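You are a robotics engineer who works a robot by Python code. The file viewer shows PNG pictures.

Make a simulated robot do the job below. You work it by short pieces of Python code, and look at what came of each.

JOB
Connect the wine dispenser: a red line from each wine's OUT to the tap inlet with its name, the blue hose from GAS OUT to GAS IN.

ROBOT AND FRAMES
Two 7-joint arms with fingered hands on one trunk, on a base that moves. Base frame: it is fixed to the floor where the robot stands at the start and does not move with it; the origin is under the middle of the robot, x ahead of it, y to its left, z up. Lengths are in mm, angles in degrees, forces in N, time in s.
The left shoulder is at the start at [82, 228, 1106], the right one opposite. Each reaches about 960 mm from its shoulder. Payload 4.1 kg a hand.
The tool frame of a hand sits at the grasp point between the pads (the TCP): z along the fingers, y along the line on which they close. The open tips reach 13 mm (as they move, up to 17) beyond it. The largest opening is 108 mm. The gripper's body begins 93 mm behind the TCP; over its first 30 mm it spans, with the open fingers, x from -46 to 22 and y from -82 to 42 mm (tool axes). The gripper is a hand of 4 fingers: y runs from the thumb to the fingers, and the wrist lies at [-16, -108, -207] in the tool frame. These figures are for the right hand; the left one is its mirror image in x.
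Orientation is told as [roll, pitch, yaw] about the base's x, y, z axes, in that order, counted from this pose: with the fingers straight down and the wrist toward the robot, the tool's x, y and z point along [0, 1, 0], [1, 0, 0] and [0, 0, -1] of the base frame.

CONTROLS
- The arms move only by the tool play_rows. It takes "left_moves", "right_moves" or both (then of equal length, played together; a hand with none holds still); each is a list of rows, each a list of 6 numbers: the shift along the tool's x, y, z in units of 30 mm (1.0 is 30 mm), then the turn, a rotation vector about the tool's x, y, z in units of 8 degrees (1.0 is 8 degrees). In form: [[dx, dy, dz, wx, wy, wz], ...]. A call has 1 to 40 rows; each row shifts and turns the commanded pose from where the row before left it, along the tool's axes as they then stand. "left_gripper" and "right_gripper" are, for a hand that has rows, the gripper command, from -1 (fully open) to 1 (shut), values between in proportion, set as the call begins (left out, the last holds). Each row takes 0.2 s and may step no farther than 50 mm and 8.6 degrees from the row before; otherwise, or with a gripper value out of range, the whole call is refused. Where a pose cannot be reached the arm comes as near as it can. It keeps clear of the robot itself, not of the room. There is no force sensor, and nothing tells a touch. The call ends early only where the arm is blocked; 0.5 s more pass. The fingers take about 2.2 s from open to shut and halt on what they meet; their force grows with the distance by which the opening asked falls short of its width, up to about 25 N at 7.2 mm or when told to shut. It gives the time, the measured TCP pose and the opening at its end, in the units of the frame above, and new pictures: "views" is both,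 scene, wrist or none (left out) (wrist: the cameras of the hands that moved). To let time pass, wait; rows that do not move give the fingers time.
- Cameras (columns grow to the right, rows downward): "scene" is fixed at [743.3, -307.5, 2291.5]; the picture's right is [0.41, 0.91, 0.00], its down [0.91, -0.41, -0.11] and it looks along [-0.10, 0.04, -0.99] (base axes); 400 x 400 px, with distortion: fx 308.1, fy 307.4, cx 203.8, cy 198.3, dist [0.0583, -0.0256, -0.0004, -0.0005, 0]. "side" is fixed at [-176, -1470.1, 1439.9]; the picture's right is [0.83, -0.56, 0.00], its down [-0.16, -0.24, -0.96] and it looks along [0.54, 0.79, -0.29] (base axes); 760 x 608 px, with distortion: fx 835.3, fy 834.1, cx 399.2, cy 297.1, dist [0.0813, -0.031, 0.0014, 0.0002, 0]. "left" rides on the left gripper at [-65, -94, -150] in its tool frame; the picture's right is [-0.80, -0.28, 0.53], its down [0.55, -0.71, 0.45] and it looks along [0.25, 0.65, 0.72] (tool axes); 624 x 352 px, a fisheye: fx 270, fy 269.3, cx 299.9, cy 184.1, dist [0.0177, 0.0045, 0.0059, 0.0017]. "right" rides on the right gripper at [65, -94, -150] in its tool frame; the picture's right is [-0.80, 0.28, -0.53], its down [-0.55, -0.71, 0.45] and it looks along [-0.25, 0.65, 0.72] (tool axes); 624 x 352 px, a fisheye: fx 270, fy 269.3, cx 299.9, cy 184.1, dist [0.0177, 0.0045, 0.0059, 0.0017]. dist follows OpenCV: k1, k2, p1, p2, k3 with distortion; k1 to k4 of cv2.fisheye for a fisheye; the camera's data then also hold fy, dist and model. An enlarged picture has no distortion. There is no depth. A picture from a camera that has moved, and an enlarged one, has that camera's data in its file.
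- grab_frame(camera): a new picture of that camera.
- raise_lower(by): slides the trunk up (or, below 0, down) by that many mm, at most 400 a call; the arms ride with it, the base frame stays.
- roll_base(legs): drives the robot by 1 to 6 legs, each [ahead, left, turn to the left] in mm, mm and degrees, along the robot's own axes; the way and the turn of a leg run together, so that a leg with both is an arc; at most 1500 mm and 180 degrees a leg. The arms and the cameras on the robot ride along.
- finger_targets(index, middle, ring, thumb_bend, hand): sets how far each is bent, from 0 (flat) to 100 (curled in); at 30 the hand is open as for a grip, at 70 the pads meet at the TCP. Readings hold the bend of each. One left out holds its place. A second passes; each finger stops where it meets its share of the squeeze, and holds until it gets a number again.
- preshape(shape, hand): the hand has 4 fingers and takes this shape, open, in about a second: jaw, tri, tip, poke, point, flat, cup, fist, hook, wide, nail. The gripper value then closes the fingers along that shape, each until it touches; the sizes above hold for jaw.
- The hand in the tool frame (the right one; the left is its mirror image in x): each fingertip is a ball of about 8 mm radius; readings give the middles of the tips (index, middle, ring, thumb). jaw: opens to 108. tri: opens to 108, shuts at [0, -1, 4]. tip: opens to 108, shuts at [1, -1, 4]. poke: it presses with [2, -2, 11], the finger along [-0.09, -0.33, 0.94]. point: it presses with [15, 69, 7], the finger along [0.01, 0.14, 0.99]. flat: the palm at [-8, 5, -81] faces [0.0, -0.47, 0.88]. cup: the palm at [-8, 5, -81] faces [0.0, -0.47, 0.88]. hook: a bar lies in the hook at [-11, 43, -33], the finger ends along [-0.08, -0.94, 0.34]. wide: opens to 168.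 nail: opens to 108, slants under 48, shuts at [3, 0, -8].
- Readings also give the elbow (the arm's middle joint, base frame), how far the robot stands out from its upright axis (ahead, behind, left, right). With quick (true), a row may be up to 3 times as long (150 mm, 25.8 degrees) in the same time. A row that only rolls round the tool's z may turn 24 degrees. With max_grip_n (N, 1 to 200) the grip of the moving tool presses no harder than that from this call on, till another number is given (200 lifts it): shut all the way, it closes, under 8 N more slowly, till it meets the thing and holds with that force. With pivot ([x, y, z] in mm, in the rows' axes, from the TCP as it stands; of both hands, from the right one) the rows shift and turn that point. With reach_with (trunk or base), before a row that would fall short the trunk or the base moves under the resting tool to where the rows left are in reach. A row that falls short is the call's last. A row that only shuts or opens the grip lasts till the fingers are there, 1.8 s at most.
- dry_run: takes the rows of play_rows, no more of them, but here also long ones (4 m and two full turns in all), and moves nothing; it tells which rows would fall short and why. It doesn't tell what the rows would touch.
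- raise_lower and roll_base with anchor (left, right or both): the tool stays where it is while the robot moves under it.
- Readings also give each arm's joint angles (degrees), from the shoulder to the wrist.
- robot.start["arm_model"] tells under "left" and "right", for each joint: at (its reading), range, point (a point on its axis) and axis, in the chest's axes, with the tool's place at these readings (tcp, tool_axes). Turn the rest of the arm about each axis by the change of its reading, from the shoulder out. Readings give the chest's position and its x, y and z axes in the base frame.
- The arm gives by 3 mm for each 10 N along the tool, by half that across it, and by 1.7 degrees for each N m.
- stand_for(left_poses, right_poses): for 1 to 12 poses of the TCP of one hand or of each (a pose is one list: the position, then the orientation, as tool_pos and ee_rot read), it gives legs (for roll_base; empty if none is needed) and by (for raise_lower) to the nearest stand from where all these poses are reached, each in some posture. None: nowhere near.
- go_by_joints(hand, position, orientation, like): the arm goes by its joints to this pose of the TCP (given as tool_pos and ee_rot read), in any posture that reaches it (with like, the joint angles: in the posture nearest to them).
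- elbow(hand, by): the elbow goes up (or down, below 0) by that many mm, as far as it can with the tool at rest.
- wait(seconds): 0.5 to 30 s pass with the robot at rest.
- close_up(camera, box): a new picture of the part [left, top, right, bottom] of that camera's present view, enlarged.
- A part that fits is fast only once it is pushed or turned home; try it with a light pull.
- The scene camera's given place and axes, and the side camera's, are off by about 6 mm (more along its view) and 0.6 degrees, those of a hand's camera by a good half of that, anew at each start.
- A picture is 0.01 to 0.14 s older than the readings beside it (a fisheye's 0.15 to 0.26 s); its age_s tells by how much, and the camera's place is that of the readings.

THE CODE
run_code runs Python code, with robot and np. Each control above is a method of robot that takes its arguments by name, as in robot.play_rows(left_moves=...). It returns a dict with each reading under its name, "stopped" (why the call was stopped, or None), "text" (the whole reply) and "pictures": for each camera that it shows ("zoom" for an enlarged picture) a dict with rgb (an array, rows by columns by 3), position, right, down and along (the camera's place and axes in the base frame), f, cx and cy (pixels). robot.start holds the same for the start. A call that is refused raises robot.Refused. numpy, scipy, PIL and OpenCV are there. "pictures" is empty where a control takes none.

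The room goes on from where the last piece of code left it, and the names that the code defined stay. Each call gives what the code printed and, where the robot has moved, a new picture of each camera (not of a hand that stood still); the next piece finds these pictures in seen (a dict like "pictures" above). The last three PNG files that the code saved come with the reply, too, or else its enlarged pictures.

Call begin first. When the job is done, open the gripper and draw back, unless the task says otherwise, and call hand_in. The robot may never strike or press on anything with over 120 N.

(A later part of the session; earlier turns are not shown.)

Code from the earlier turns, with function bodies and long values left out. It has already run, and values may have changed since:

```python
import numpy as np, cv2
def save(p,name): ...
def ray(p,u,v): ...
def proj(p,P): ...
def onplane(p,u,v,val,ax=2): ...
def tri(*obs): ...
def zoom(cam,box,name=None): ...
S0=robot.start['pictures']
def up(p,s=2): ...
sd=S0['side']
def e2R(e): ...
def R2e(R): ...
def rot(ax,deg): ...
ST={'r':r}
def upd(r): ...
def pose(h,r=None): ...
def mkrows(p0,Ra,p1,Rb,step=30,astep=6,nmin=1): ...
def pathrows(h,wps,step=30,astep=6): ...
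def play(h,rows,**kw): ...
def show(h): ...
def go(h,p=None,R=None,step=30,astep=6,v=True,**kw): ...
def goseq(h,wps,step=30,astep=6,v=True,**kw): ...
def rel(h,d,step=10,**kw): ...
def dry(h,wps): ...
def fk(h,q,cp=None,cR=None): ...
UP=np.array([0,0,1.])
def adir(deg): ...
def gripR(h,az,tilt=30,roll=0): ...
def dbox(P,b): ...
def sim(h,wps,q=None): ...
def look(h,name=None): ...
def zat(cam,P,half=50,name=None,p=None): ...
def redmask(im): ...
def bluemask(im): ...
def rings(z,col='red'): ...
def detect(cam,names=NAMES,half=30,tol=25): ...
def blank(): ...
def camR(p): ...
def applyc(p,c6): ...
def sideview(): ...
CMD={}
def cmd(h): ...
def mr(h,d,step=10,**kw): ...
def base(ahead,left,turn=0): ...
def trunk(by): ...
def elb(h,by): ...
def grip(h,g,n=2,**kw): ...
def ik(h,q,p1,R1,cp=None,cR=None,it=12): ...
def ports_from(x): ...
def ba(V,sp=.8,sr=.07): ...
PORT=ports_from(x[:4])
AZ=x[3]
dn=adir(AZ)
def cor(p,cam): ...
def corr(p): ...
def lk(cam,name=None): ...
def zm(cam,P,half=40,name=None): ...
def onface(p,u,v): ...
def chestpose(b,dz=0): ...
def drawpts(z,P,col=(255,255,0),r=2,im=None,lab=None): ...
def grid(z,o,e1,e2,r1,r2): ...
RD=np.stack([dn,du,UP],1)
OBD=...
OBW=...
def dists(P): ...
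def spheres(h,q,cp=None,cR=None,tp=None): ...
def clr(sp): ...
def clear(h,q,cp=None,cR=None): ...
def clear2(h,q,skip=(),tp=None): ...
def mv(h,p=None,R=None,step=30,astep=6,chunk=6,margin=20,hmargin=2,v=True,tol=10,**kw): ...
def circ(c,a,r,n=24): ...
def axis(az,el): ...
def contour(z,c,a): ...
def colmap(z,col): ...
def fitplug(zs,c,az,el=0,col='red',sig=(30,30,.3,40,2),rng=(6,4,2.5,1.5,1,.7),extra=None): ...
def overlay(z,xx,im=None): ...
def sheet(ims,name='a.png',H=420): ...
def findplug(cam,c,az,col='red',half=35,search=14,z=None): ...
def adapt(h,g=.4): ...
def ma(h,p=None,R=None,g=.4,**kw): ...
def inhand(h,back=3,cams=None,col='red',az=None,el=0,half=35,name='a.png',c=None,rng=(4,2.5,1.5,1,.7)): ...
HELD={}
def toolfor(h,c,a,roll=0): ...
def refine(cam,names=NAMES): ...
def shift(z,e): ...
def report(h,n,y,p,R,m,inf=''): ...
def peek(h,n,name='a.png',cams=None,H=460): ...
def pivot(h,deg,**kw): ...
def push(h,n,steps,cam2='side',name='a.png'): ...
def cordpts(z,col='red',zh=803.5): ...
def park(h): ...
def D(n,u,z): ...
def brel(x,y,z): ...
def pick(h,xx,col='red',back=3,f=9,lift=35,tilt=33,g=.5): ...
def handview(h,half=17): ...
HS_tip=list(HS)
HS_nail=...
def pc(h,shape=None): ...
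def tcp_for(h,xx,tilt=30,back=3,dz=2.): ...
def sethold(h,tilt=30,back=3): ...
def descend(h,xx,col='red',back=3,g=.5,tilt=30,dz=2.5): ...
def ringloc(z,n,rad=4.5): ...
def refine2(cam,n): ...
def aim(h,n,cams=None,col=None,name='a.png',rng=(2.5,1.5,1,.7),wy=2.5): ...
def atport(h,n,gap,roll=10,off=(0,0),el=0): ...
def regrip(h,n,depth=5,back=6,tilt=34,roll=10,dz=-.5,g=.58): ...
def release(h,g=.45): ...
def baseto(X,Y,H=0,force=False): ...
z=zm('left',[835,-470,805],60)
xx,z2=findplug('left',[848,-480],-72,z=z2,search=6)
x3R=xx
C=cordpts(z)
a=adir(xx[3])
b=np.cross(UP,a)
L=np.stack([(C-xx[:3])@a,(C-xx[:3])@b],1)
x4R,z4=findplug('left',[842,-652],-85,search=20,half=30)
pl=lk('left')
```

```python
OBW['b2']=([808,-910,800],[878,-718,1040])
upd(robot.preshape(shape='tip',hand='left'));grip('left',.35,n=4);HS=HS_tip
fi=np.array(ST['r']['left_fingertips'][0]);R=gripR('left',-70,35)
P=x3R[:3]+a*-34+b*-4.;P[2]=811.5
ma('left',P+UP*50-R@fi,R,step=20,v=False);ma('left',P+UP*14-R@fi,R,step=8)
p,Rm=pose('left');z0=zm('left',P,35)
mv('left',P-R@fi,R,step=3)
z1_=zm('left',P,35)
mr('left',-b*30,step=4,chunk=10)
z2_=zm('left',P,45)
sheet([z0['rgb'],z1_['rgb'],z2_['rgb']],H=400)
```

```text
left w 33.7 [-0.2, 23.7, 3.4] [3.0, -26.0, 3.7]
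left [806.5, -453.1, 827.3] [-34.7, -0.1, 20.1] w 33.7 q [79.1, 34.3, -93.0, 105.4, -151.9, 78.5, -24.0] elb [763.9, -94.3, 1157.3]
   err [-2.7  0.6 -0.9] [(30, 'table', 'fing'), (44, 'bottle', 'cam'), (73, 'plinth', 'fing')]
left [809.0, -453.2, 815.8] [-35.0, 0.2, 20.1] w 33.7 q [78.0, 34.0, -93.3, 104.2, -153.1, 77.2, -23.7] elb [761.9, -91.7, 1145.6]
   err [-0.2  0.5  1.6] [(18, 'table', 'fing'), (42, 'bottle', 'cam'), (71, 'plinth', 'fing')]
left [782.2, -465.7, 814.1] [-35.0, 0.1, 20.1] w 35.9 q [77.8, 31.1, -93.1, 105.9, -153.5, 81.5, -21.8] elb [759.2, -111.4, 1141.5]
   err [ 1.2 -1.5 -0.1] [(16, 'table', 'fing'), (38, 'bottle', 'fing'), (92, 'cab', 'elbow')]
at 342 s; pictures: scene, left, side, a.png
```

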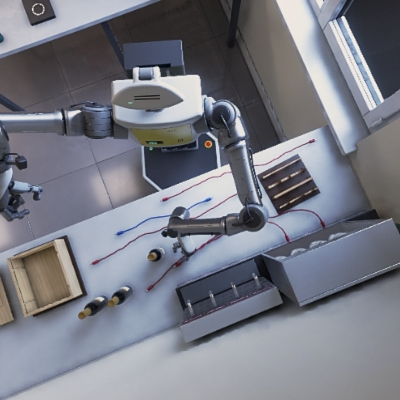

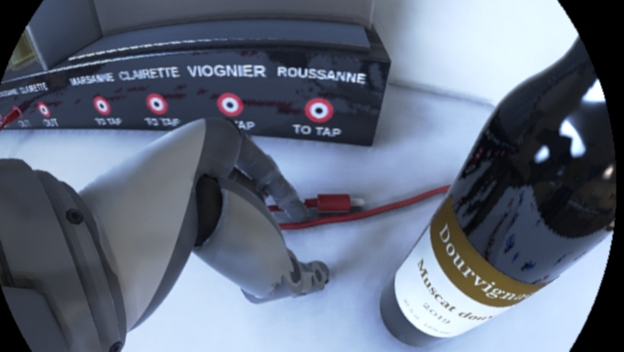

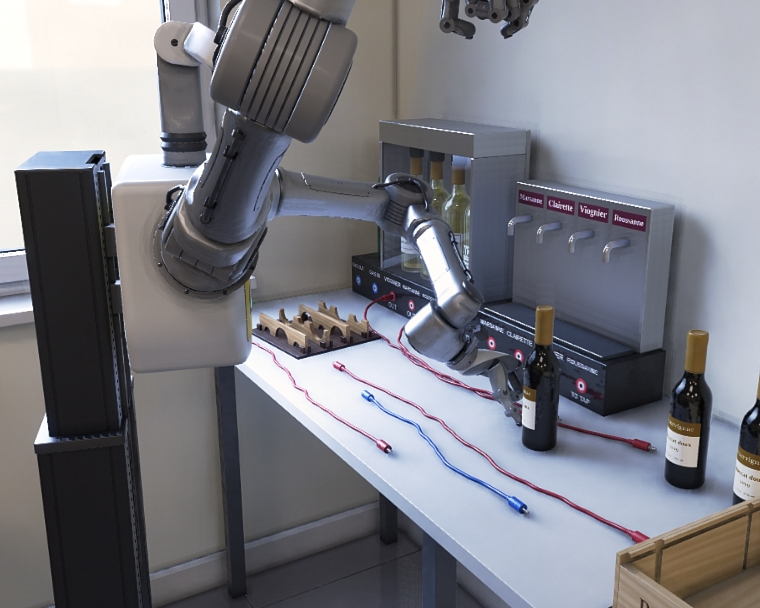

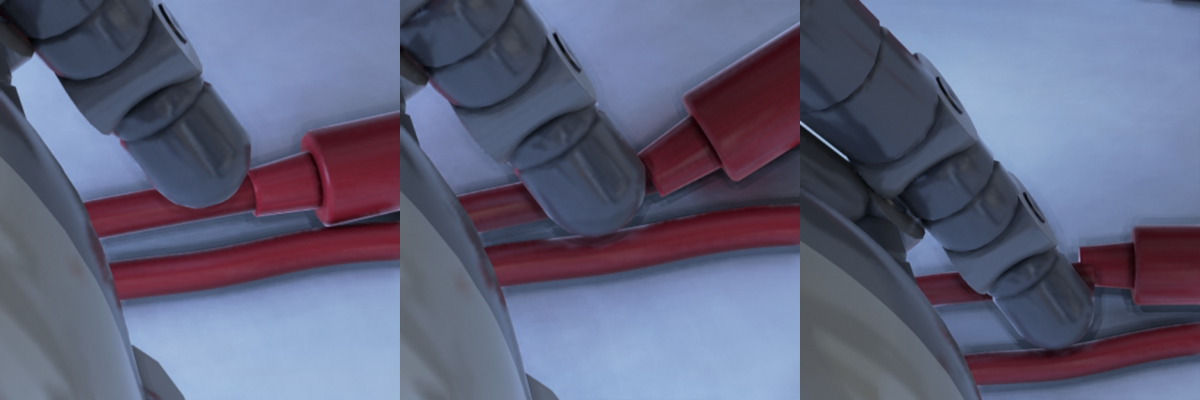

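```python
mr('left',UP*12,step=4,v=False);ma('left',cmd('left')[0]+[-5,35,40],None,step=12)
xx,z2=findplug('left',[825,-487],-72,search=10,half=55);x3R=xx
C=cordpts(z2);a=adir(xx[3]);b=np.cross(UP,a);L=np.stack([(C-xx[:3])@a,(C-xx[:3])@b],1)
for s in range(-60,51,10): k=abs(L[:,0]-s)<3;print(s,np.unique(np.round(L[k,1])))
sheet([overlay(z2,xx)],H=480)
```

```text
left [777.0, -428.4, 865.9] [-35.1, 0.2, 20.0] w 35.9 q [81.9, 38.6, -91.0, 116.0, -148.8, 84.5, -22.0] elb [764.3, -73.3, 1177.7]
   err [ 1.   0.8 -0.3] [(68, 'table', 'fing'), (74, 'bottle', 'fing'), (87, 'cab', 'elbow')]
plug [ 818.8 -483.4  807.5  -83.3    0. ] [(43, 58, 0.13)] 0.76
-60 []
-50 [-17. -16.   1.]
-40 [-15.   1.]
-30 [-15. -14.   2.]
-20 [-13. -12.   2.]
-10 [-11.]
0 [-10.  -6.   2.   3.]
10 [-9. -5. -0.  1.]
20 [-8.]
30 [-7. -6. -5.]
40 [-4. -3.]
50 [-1. -0.]
at 344 s; pictures: scene, left, side, a.png
```

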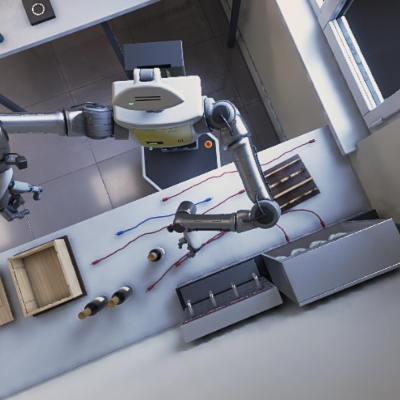

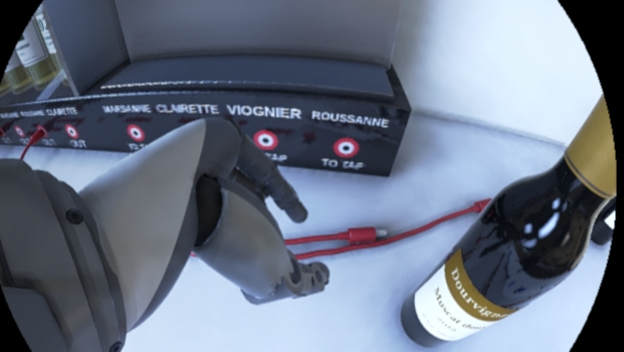

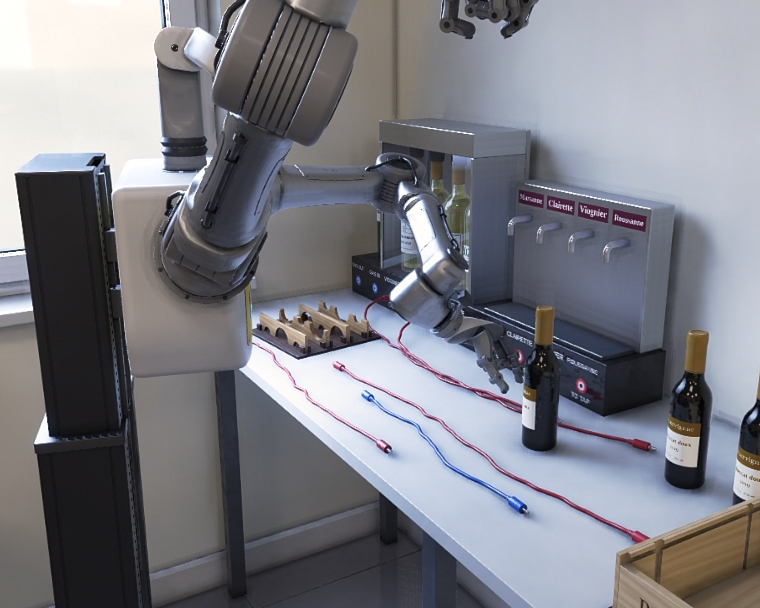

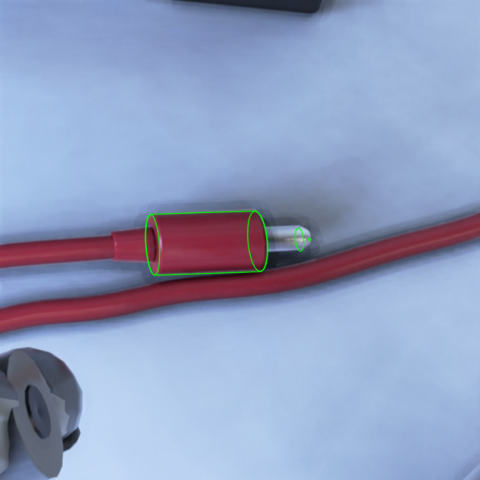

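```python
grip('left',.62,n=3)
ft=np.array(ST['r']['left_fingertips'][3]);R=gripR('left',-80,33)
P=x3R[:3]+a*-48+b*-6.5;P[2]=811.
ma('left',P+UP*30-R@ft,R,step=15,v=False);ma('left',P+UP*12-R@ft,R,step=8,v=False)
mv('left',P-R@ft,R,step=3)
z1_=zm('left',P,50)
mr('left',b*28,step=4,chunk=10)
mr('left',UP*12-b*2,step=4,v=False);ma('left',cmd('left')[0]+[-25,10,40],None,step=12)
xx,z2=findplug('left',[848,-478],-72,search=16,half=55);x3R=xx
sheet([z1_['rgb'],overlay(z2,xx)],H=420)
```

```text
left w 19.9 [0.1, 16.8, 4.6] [1.4, -19.0, 2.8]
left [825.9, -432.5, 815.2] [-32.8, 0.1, 10.1] w 19.8 q [79.3, 40.8, -94.7, 105.4, -152.4, 65.4, -33.3] elb [767.5, -52.6, 1163.3]
   err [0.5 0.3 1.1] [(18, 'table', 'fing'), (50, 'plinth', 'fing'), (70, 'bottle', 'cam')]
left [853.8, -428.0, 815.5] [-32.8, 0.2, 10.0] w 19.9 q [79.4, 42.0, -94.9, 101.7, -151.2, 60.9, -35.9] elb [763.7, -45.0, 1170.8]
   err [0.6 1.5 1.4] [(18, 'table', 'fing'), (23, 'plinth', 'fing'), (56, 'tower', 'fing')]
left [826.0, -417.2, 866.0] [-32.8, 0.0, 10.1] w 19.3 q [83.5, 45.6, -93.5, 110.7, -147.5, 66.5, -35.0] elb [768.1, -33.2, 1204.1]
   err [-0.2  2.6 -0.1] [(51, 'plinth', 'fing'), (69, 'table', 'fing'), (77, 'cab', 'elbow')]
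plug [ 862.6 -460.8  807.5  -31.5    0. ] [(19, 58, 0.26)] 0.57
at 355 s; pictures: scene, left, side, a.png
```

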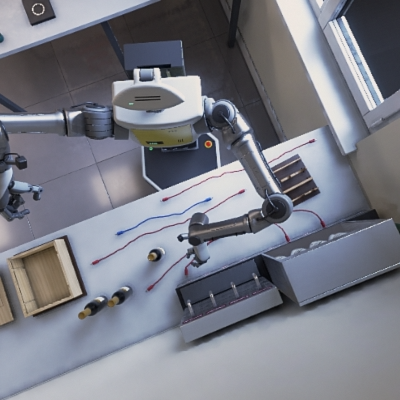

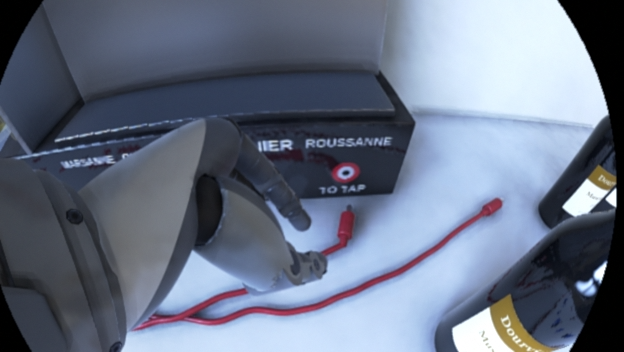

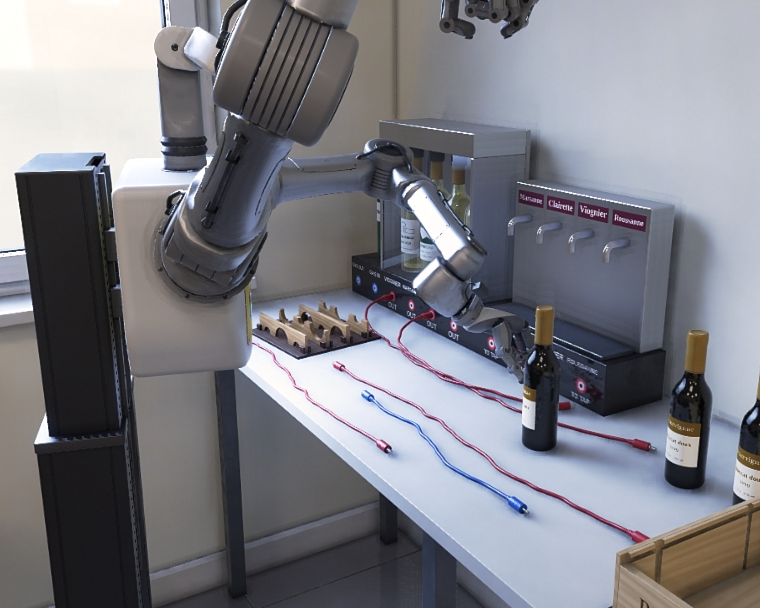

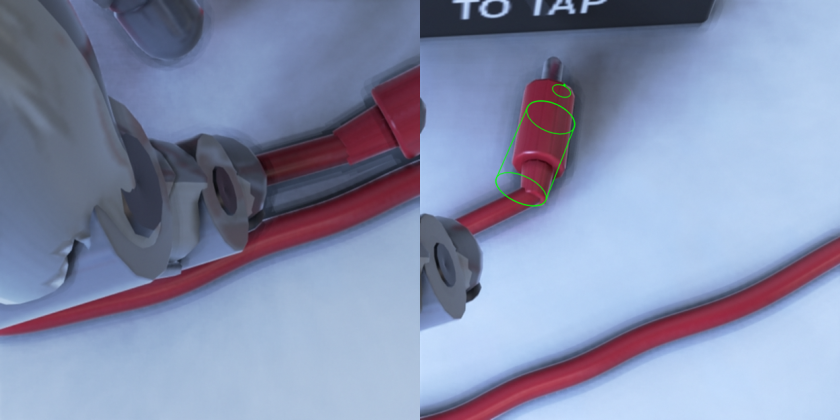

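```python
xx,z2=findplug('left',[872,-464],-15,search=10,half=40);x3R=xx
x4R,z4=findplug('left',[855,-645],-80,search=16,half=28)
sheet([overlay(z2,xx),overlay(z4,x4R)],H=360)
HS=HS_nail
ma('left',[770,-330,1000],gripR('left',-80,30),v=False);ma('left',[700,-200,1280],gripR('left',-80,20),v=False);ma('left',brel(400,120,1450),gripR('left',-90,15))
baseto(230,-260,0)
sim('right',[([700,-480,1300],gripR('right',50,20)),([780,-400,1120],gripR('right',10,30)),([840,-440,900],gripR('right',-15,33)),([870,-462,803],gripR('right',-15,33)),(PORT['VT']-dn*45,gripR('right',AZ,33,10)),(PORT['VT']-dn*15,gripR('right',AZ,33,10))])
```

```text
plug [ 869.9 -464.9  807.5  -20.5   -0. ] [(53, 58, 0.07)] 0.92
plug [ 865.6 -648.7  807.5  -72.8   -0.1] [(54, 58, 0.17)] 0.89
left [634.2, -269.6, 1448.2] [-14.9, -0.1, -0.1] w 19.3 q [141.4, 71.2, -73.2, 97.0, -71.3, 105.1, -94.7] elb [585.1, 88.6, 1491.9]
   err [ 0.3  1.6 -1.8] [(302, 'wall', 'elbow'), (336, 'cab', 'elbow'), (359, 'table', 'upper')]
way (216, 'wall', 'elbow', 'left')
base [227.3, -262.0, -0.9]
[ 700. -480. 1300.] q [136.  84. -91. 117. -83.  91. -76.] err 0.000 end [(260, 'tower', 'fing'), (272, 'bottle', 'ring'), (348, 'b2', 'ring')] worst (260, 'tower', 'fing')
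[ 780. -400. 1120.] q [ 124.   49. -103.  115.  -95.   96.   -7.] err 0.000 end [(124, 'bottle', 'ring'), (158, 'tower', 'fing'), (240, 'cab', 'cam')] worst (124, 'bottle', 'ring')
[ 840. -440.  900.] q [ 101.   32. -113.   93. -103.   93.   16.] err 0.000 end [(53, 'bottle', 'fing'), (84, 'plinth', 'fing'), (87, 'tower', 'cam')] worst (53, 'bottle', 'fing')
[ 870. -462.  803.] q [  91.   28. -117.   82. -109.   86.   14.] err 0.000 end [(7, 'table', 'ring'), (36, 'bottle', 'elbow'), (44, 'plinth', 'fing')] worst (7, 'table', 'ring')
[ 871.4 -378.4  838.7] q [  96.   29. -112.   89. -112.   80.   13.] err 0.000 end [(38, 'table', 'ring'), (47, 'plinth', 'fing'), (78, 'bottle', 'elbow')] worst (23, 'table', 'ring')
[ 901.4 -380.   838.7] q [  95.   28. -111.   83. -111.   78.    8.] err 0.000 end [(17, 'plinth', 'fing'), (38, 'table', 'ring'), (49, 'tower', 'cam')] worst (17, 'plinth', 'fing')
at 364 s; pictures: scene, right, left, side, a.png
```

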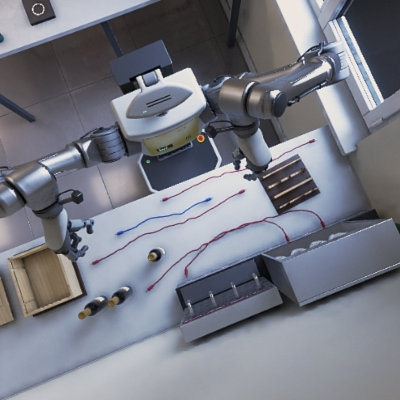

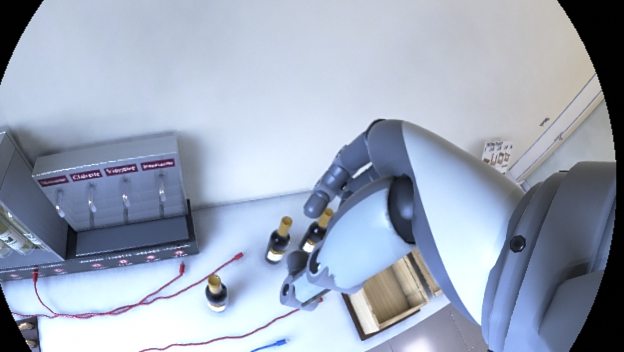

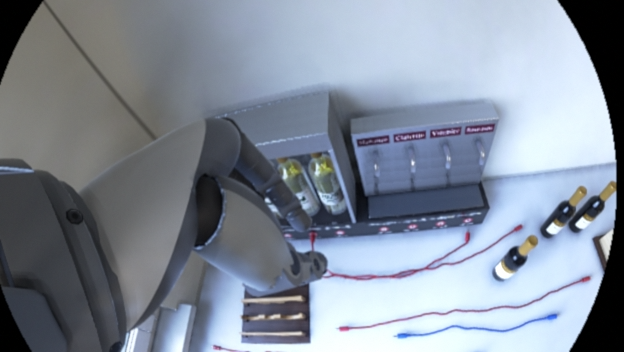

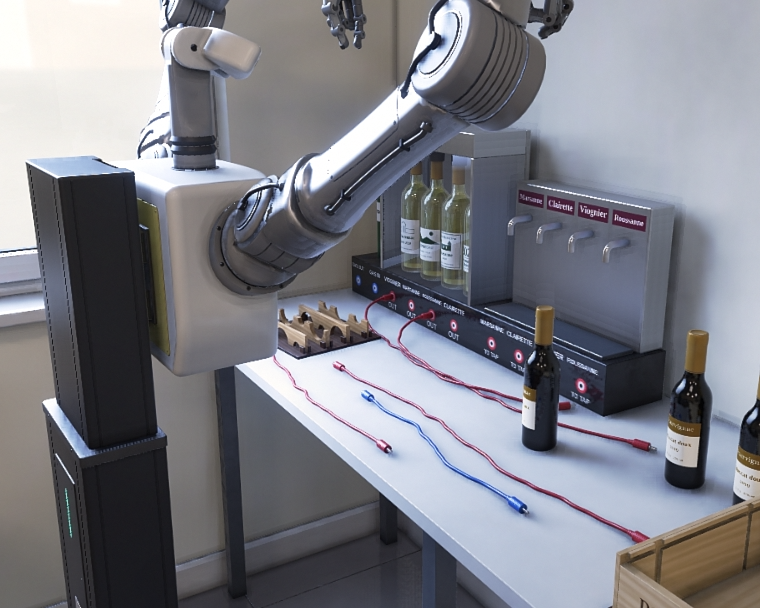

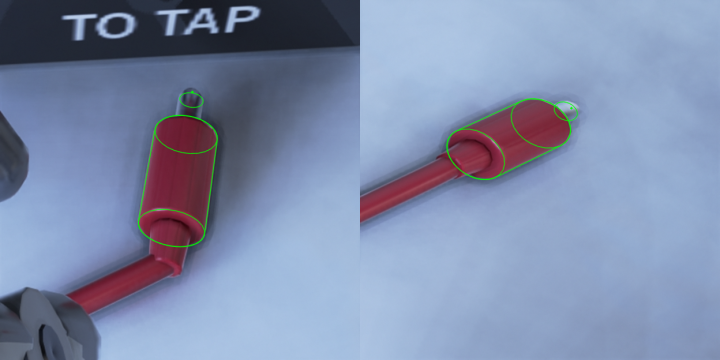

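```python
trunk(70)
def pick(h,xx,col='red',back=6,tilt=33,g=.5,lift=32):
    im=descend(h,xx,col,back,g,tilt,dz=1.8)
    grip(h,1,n=8,max_grip_n=5);sethold(h,tilt,back-2)
    mr(h,UP*10,step=5,v=False,hmargin=0);grip(h,1,n=3,max_grip_n=200);ma(h,cmd(h)[0]+UP*(lift-10),None,step=8)
    return im
ma('right',[700,-480,1300],gripR('right',50,20),v=False,g=.6);ma('right',[780,-400,1120],gripR('right',10,28),v=False,g=.5)
a=adir(x3R[3]);b=np.cross(UP,a)
ma('right',x3R[:3]-a*22+b*38+UP*75,gripR('right',x3R[3],27))
xx,z=findplug('right',x3R[:3],x3R[3],search=6)
im=pick('right',xx,tilt=27)
y,zs=inhand('right',name=None);sheet([im]+[overlay(z,y) for z in zs],H=400)
```

```text
chest [231.7, -262.3, 1247.8]
right [861.7, -422.5, 882.9] [27.6, -0.1, -110.7] w 30.3 q [90.3, 25.3, -109.9, 76.3, -102.6, 93.1, 10.7] elb [700.8, -525.1, 1267.0]
   err [-0.9 -0.9  0.4] [(45, 'tower', 'cam'), (55, 'plinth', 'fing'), (83, 'bottle', 'fing')]
plug [ 868.9 -467.   807.5  -20.3    0. ] [(53, 58, 0.11)] 1.0
right w 27.5 [0.9, 20.4, -9.0] [0.3, -21.3, -9.3]
refit [ 870.8 -464.4  807.5  -14.7    0. ] [(33, 58, 0.3)] shift [0.6 1.3 0. ]
right [865.4, -463.8, 801.8] [26.9, 0.0, -110.2] w 28.2 q [82.4, 24.9, -113.0, 70.3, -107.9, 86.0, 9.0] elb [691.7, -538.6, 1211.6]
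   err [-0.   1.1  0.8] [(11, 'table', 'ring'), (38, 'tower', 'cam'), (40, 'bottle', 'elbow')]
right w 13.0 [2.5, 13.3, -8.0] [0.4, -13.9, -9.0]
right w 11.2 [3.7, 12.9, -7.0] [0.8, -13.0, -8.9]
right [866.9, -463.3, 831.0] [26.7, 0.3, -110.2] w 10.8 q [85.3, 27.1, -112.3, 74.0, -106.5, 87.8, 9.0] elb [698.0, -547.8, 1239.7]
   err [ 1.5  1.6 -2. ] [(36, 'tower', 'cam'), (40, 'table', 'ring'), (42, 'plinth', 'fing')]
plug [ 869.  -466.   838.2  -22.6   -0.2] [(42, 58, 0.13)] rel pinch (along,y,up) [ 4.6  1.8 -0.9] tilt 26.9 skew 2.4
at 386 s; pictures: scene, right, left, side, a.png
```

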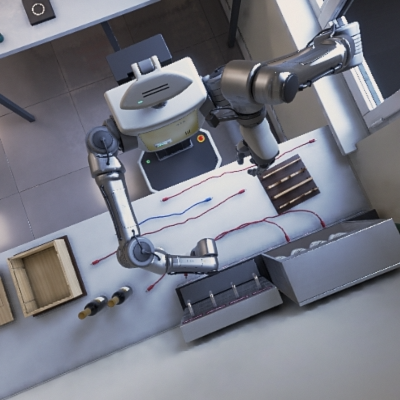

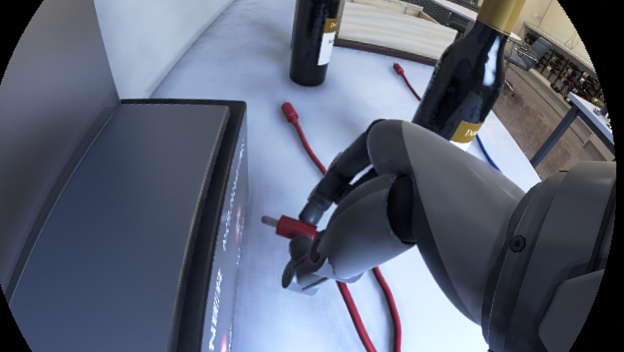

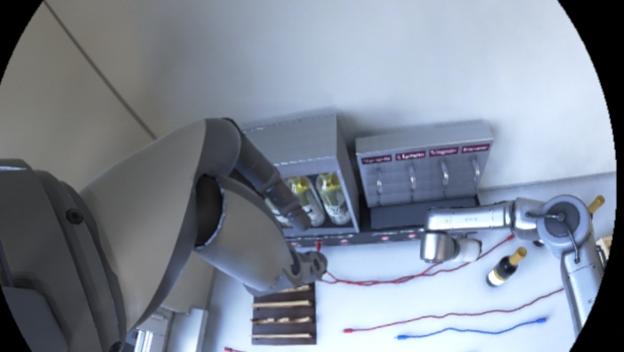

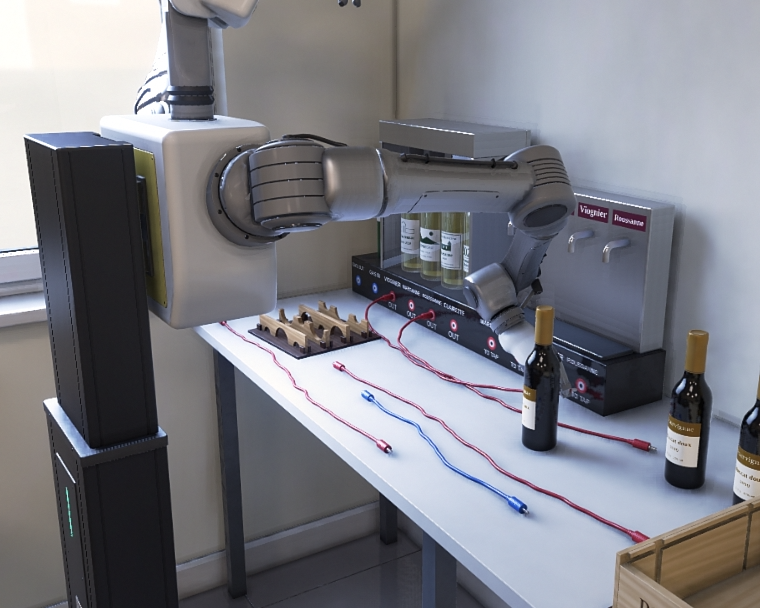

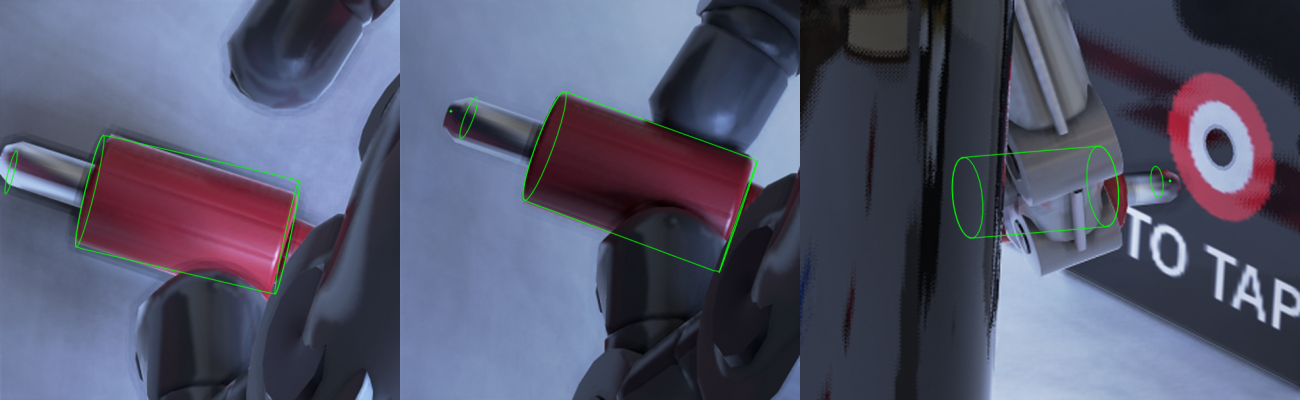

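```python
ma('right',*atport('right','RT',12,5),step=8,astep=4)
y=aim('right','RT',rng=(4,2.5,1.5,1,.7))
```

```text
right [871.4, -467.0, 833.2] [27.1, 4.9, -91.0] w 10.0 q [88.7, 33.2, -116.8, 87.0, -116.8, 74.8, 5.3] elb [693.6, -581.4, 1272.6]
   err [ 0.8 -0.8  1.6] [(37, 'bottle', 'fing'), (40, 'plinth', 'fing'), (40, 'table', 'ring')]
ring right score 0.201 [ 0.1  0.4 -0.2]; ring side score 0.124 [-0.2  0.4  0.3]; 
tip-port (n,u,z) [-10.8  -0.   -2.2] daz 0.1 el -3.1 [(34, 58, 0.09)] rel pinch [ 6.4  1.9 -3.1]
at 388 s; pictures: scene, right, side, a.png
```

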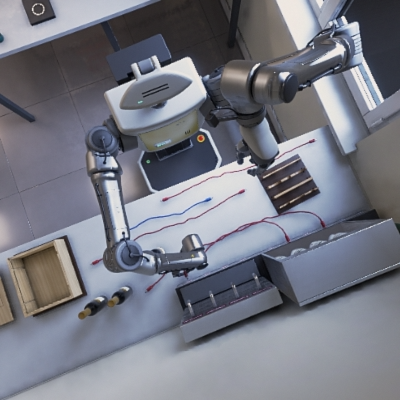

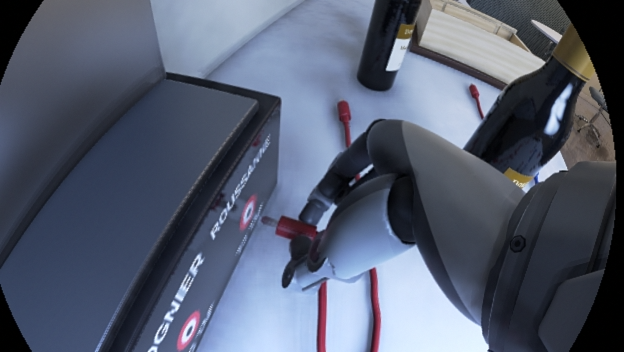

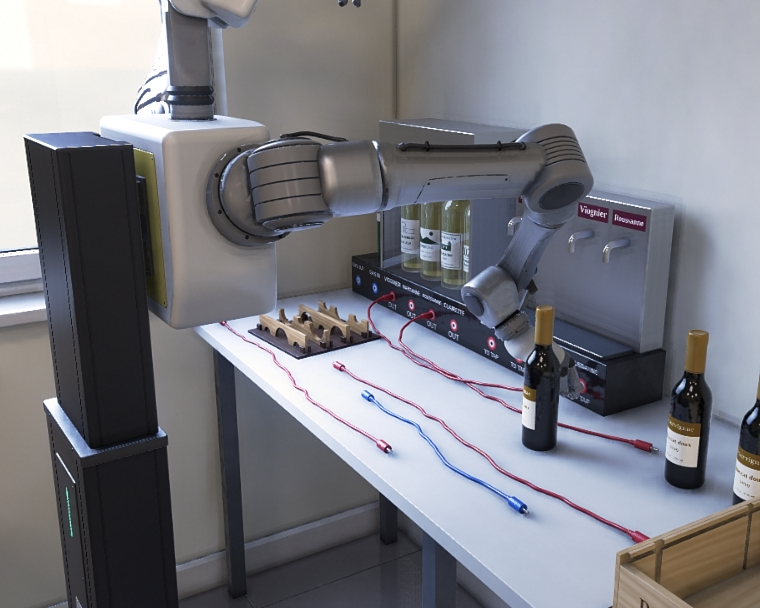

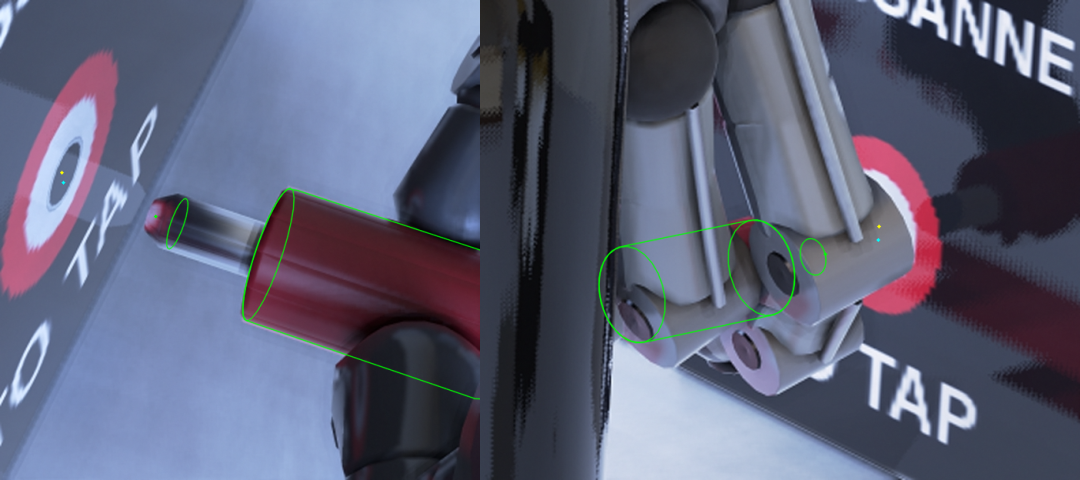

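```python
ma('right',*atport('right','RT',12,-14),step=8,astep=4)
y=aim('right','RT')
```

```text
right [868.6, -467.9, 831.5] [29.4, -14.0, -90.9] w 10.4 q [88.5, 21.5, -122.0, 79.6, -117.1, 89.3, 5.1] elb [702.2, -511.3, 1243.9]
   err [-1.8  0.3 -1.8] [(40, 'table', 'ring'), (44, 'plinth', 'fing'), (45, 'bottle', 'fing')]
ring right score 0.184 [ 1.6  1.3 -0.7]; ring side score 0.201 [-0.1  0.2  0.2]; 
tip-port (n,u,z) [-12.5   1.8  -1.9] daz 1.1 el 1.0 [(32, 58, 0.11), (9, 58, 0.12)] rel pinch [ 6.2  2.2 -3.1]
at 390 s; pictures: scene, right, side, a.png
```

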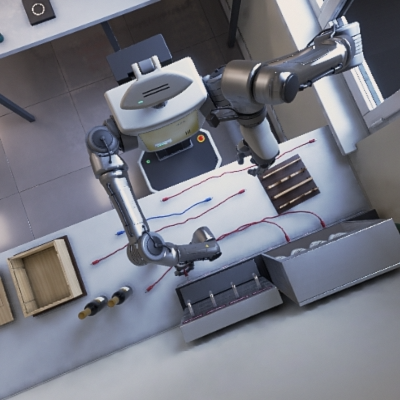

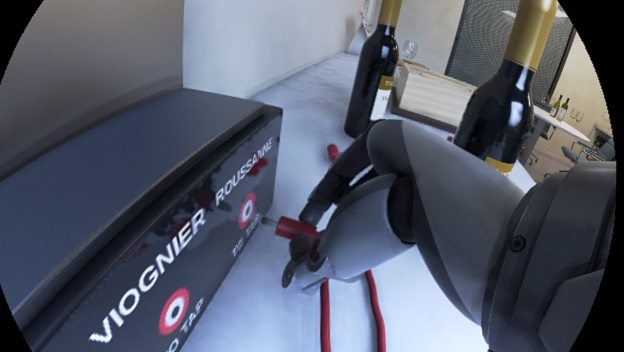

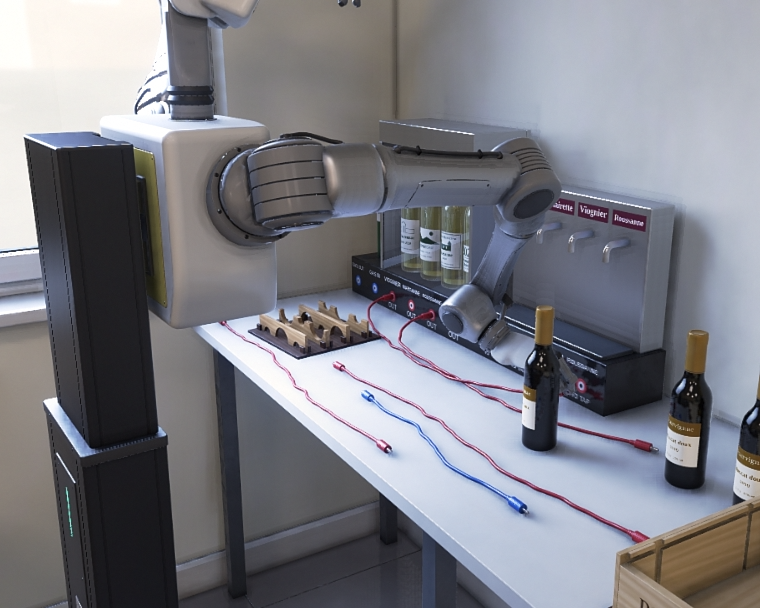

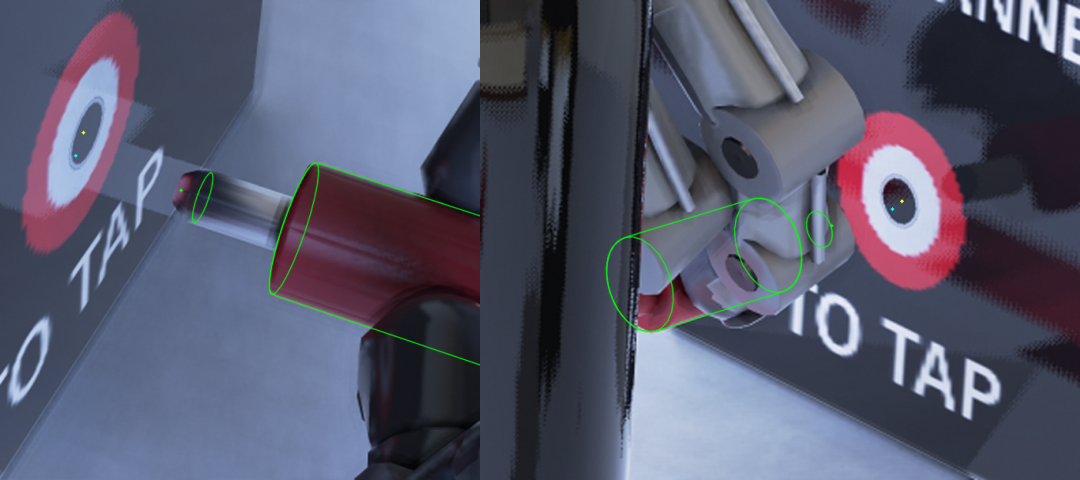

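```python
def aimw(h,n,name='a.png',col=None,half=35):
    # wrist view only: depth held by the known seat in the grip
    col=col or ('blue' if n[0]=='G' else 'red');e=refine2(h,n);print()
    p,R=pose(h);pc_=cmd(h)[0];z=zm(h,PORT[n],half);d=PORT[n]-z['position'];d/=np.linalg.norm(d)
    e[:3]+=d*((pc_-p)@d)*.6
    p=p+e[:3];ft=np.array(ST['r'][h+'_fingertips']);m=p+R@((ft[0]+ft[3])/2)
    a=R@HELD[h][1];c=p+R@HELD[h][0];z=shift(zm(h,c+a*16,half),e)
    ex=lambda y:np.array([(y[:3]-c)@d/.3,(axis(*y[3:5])-a)@d/.015])
    y,inf=fitplug([z],c,np.degrees(np.arctan2(a[1],a[0])),np.degrees(np.arcsin(a[2])),col,sig=(3,3,3,6,6),rng=(3,2,1.5,1,.7),extra=ex)
    report(h,n,y,p,R,m,inf);a=axis(*y[3:]);tip=y[:3]+a*26;hit=tip+dn*((PORT[n]-tip)@dn)
    im=drawpts(z,[hit],(0,255,255),2,drawpts(z,[PORT[n]],(255,255,0),2,overlay(z,y)))
    if name: sheet([im],name,420)
    return im
ma('right',*atport('right','VT',14,0),step=12,astep=4,g=.3)
i1=aimw('right','VT',None)
mv('right',*atport('right','VT',5,0),step=4,v=False)
i2=aimw('right','VT',None)
sheet([i1,i2],'b.png',420)
```

```text
right [871.7, -377.9, 835.1] [28.6, -0.1, -91.5] w 10.3 q [88.9, 20.0, -113.7, 77.7, -113.5, 84.2, 5.8] elb [703.0, -496.6, 1245.7]
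   err [-1.8 -1.3  1.6] [(43, 'table', 'ring'), (46, 'plinth', 'fing'), (73, 'tower', 'cam')]
ring right score 0.203 [ 1.1  0.9 -0.2]; 
tip-port (n,u,z) [-13.7  -1.1   1.5] daz -0.2 el 0.0 [(33, 58, 0.09)] rel pinch [ 5.6  2.8 -2.7]
ring right score 0.156 [ 1.4 -0.   0.4]; 
tip-port (n,u,z) [-6.1  0.6 -1.1] daz 0.2 el -0.3 [(32, 58, 0.15)] rel pinch [ 4.5  2.3 -3.4]
at 394 s; pictures: scene, right, side, b.png
```

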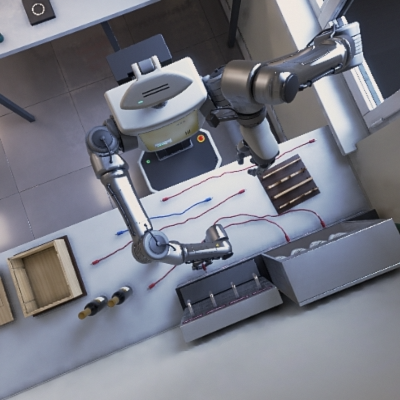

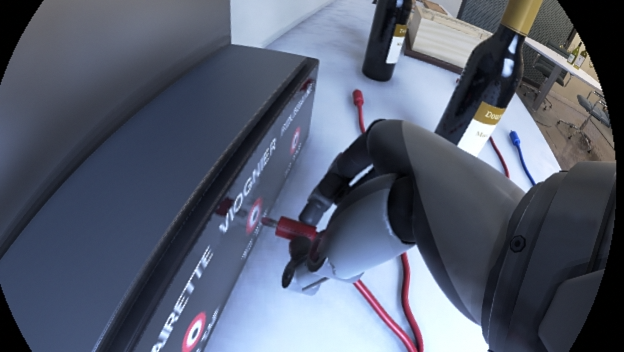

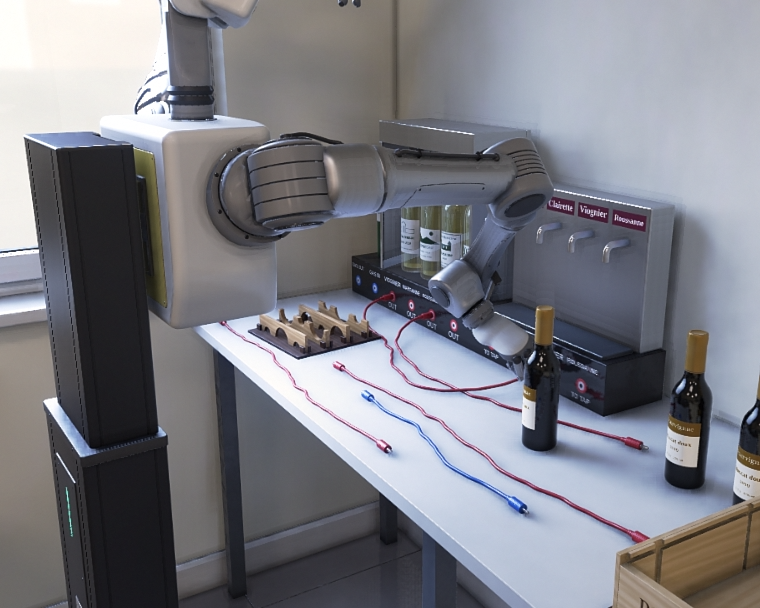

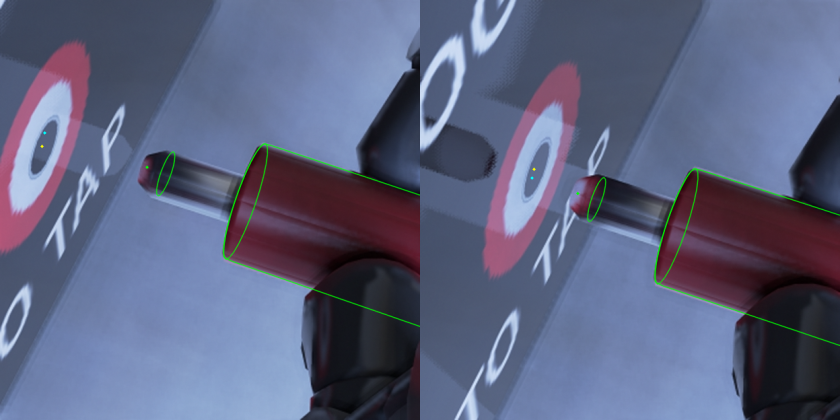

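```python
def push(h,n,steps,name='a.png'):
    ims=[]
    for s in steps:
        mr(h,dn*s,step=2,v=False,tol=14);r=ST['r'];print('lag',(pose(h)[0]-cmd(h)[0])@RD,'n %.1f'%((pose(h)[0]-PORT[n])@dn),r[h+'_grip_width'])
        ims.append(zm(h,PORT[n]-dn*12,32)['rgb'])
    sheet(ims,name,H=340)
mv('right',*atport('right','VT',2.5,0,off=(.1,-.2)),step=2,v=False)
push('right','VT',[5,4,4])
```

```text
lag [-1.3 -1.4  0.4] n -27.5 10.0
lag [-1.1 -1.7  0.1] n -23.3 10.8
lag [-4.3 -2.4  1.1] n -22.5 10.9
at 397 s; pictures: scene, right, side, a.png
```

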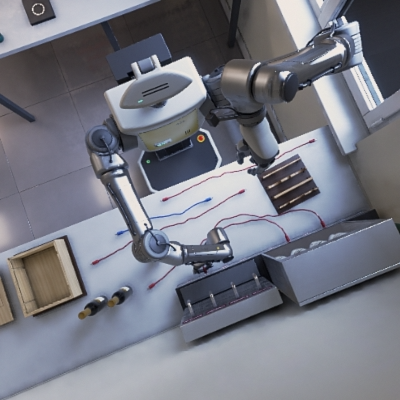

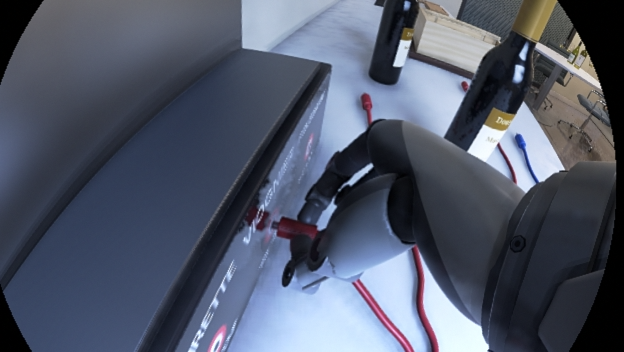

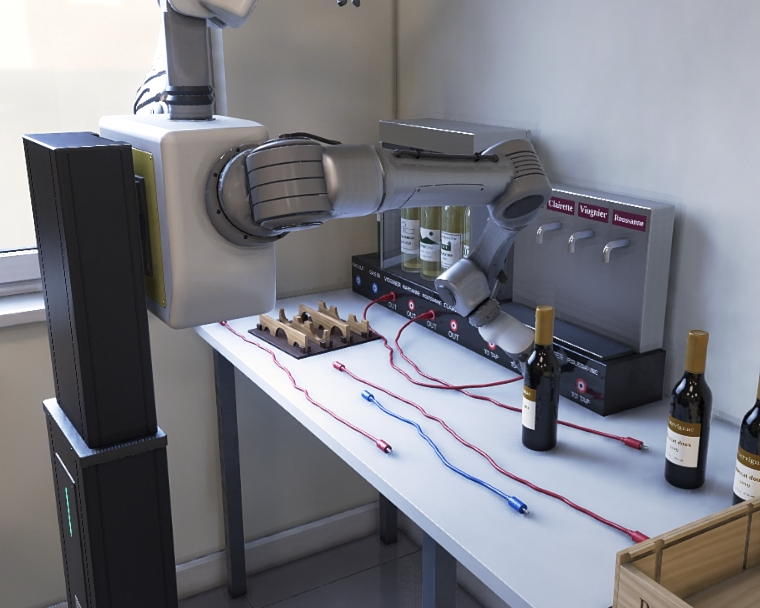

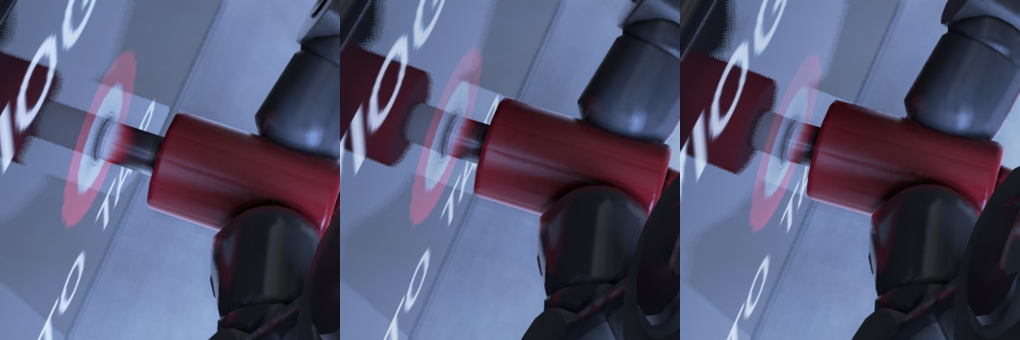

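```python
push('right','VT',[4,3,2.5,-11])
```

```text
lag [-4.4 -1.3 -0.8] n -18.6 11.4
lag [-5.6 -0.5  0.2] n -16.8 11.0
lag [-7.6 -0.5  0.6] n -16.3 10.6
lag [ 1.9 -0.9  2.3] n -17.8 10.0
at 402 s; pictures: scene, right, side, a.png
```

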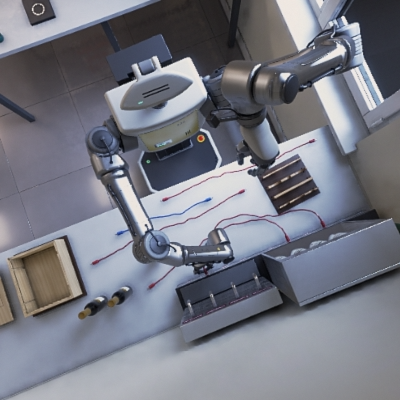

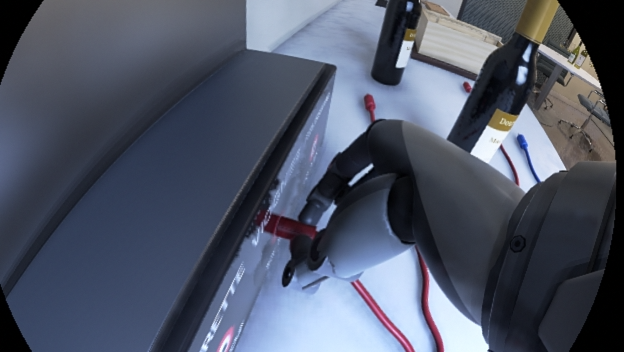

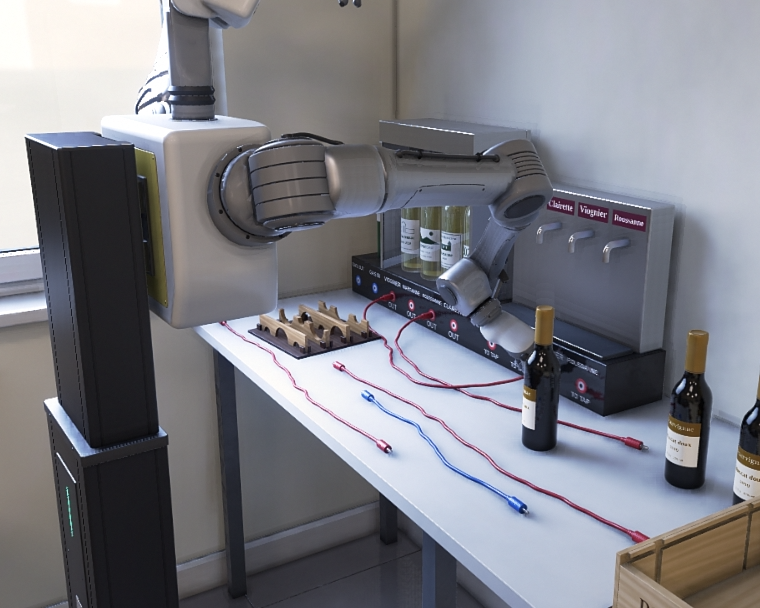

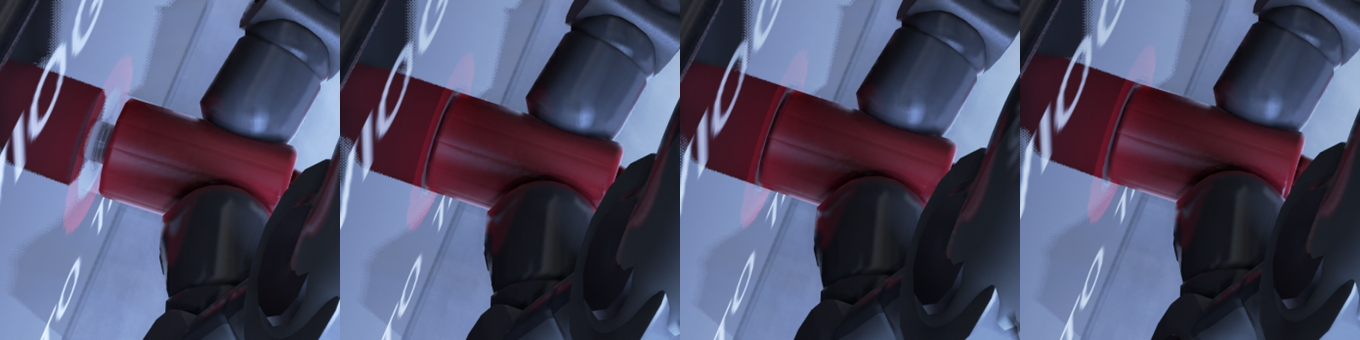

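```python
def finish(h,fwd=9,back=6):
    mr(h,dn*fwd,step=2.5,v=False,tol=14);mr(h,-dn*back,step=3,v=False);release(h)
finish('right')
zA=zm('right',PORT['VT']-dn*30,50)
ma('right',[845,-440,930],gripR('right',-25,25),step=20)
x4R,z4=findplug('right',[858,-632],-75,search=20,half=30)
sheet([zA['rgb'],overlay(z4,x4R)],H=400)
def handclr(h,p,R): 
    s=1 if h=='right' else -1;return clr([(n,p+R@(np.array(c)*[s,1,1]),r) for n,c,r in HS if n!='tip']+[('w',p+R@np.array([-16*s,-108,-207]),55)])[:4]
OBD['tower']=([95,-472,800],[300,-58,1170]);OBD['taps']=([28,-425,1055],[100,-125,1110])
for h in('right','left'):
    for t in(0,8,15,22,30): print(h,t,handclr(h,*tcp_for(h,x4R,t,6)))
```

```text
right w 30.4 [2.4, 22.4, -7.7] [0.1, -23.6, -9.0]
right [846.2, -438.3, 928.9] [25.1, 0.3, -115.3] w 30.4 q [93.8, 30.7, -108.6, 81.5, -96.9, 96.0, 11.7] elb [696.8, -552.3, 1303.2]
   err [ 1.2  1.7 -1.1] [(44, 'tower', 'cam'), (67, 'bottle', 'fing'), (90, 'plinth', 'fing')]
plug [ 858.2 -638.9  807.5  -80.    -0. ] [(48, 58, 0.14)] 0.88
right 0 [(17, 'tower', 'w'), (27, 'table', 'ring'), (48, 'plinth', 'palm'), (58, 'b2', 'fing')]
right 8 [(1, 'tower', 'w'), (23, 'table', 'ring'), (31, 'plinth', 'palm'), (41, 'taps', 'w')]
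right 15 [(-3, 'tower', 'w'), (16, 'plinth', 'palm'), (18, 'table', 'ring'), (27, 'taps', 'w')]
right 22 [(0, 'tower', 'w'), (1, 'plinth', 'palm'), (14, 'table', 'ring'), (22, 'taps', 'w')]
right 30 [(-15, 'plinth', 'palm'), (6, 'tower', 'w'), (8, 'table', 'ring'), (28, 'taps', 'w')]
left 0 [(9, 'b2', 'cam'), (16, 'bottle', 'wrist'), (39, 'table', 'ring'), (55, 'plinth', 'fing')]
left 8 [(-10, 'bottle', 'w'), (22, 'b2', 'cam'), (35, 'table', 'ring'), (46, 'plinth', 'fing')]
left 15 [(-35, 'bottle', 'w'), (30, 'table', 'ring'), (38, 'b2', 'cam'), (38, 'plinth', 'fing')]
left 22 [(-55, 'bottle', 'w'), (26, 'table', 'ring'), (32, 'plinth', 'fing'), (56, 'b2', 'cam')]
left 30 [(-55, 'bottle', 'w'), (19, 'table', 'ring'), (27, 'plinth', 'fing'), (78, 'b2', 'cam')]
at 410 s; pictures: scene, right, side, a.png
```

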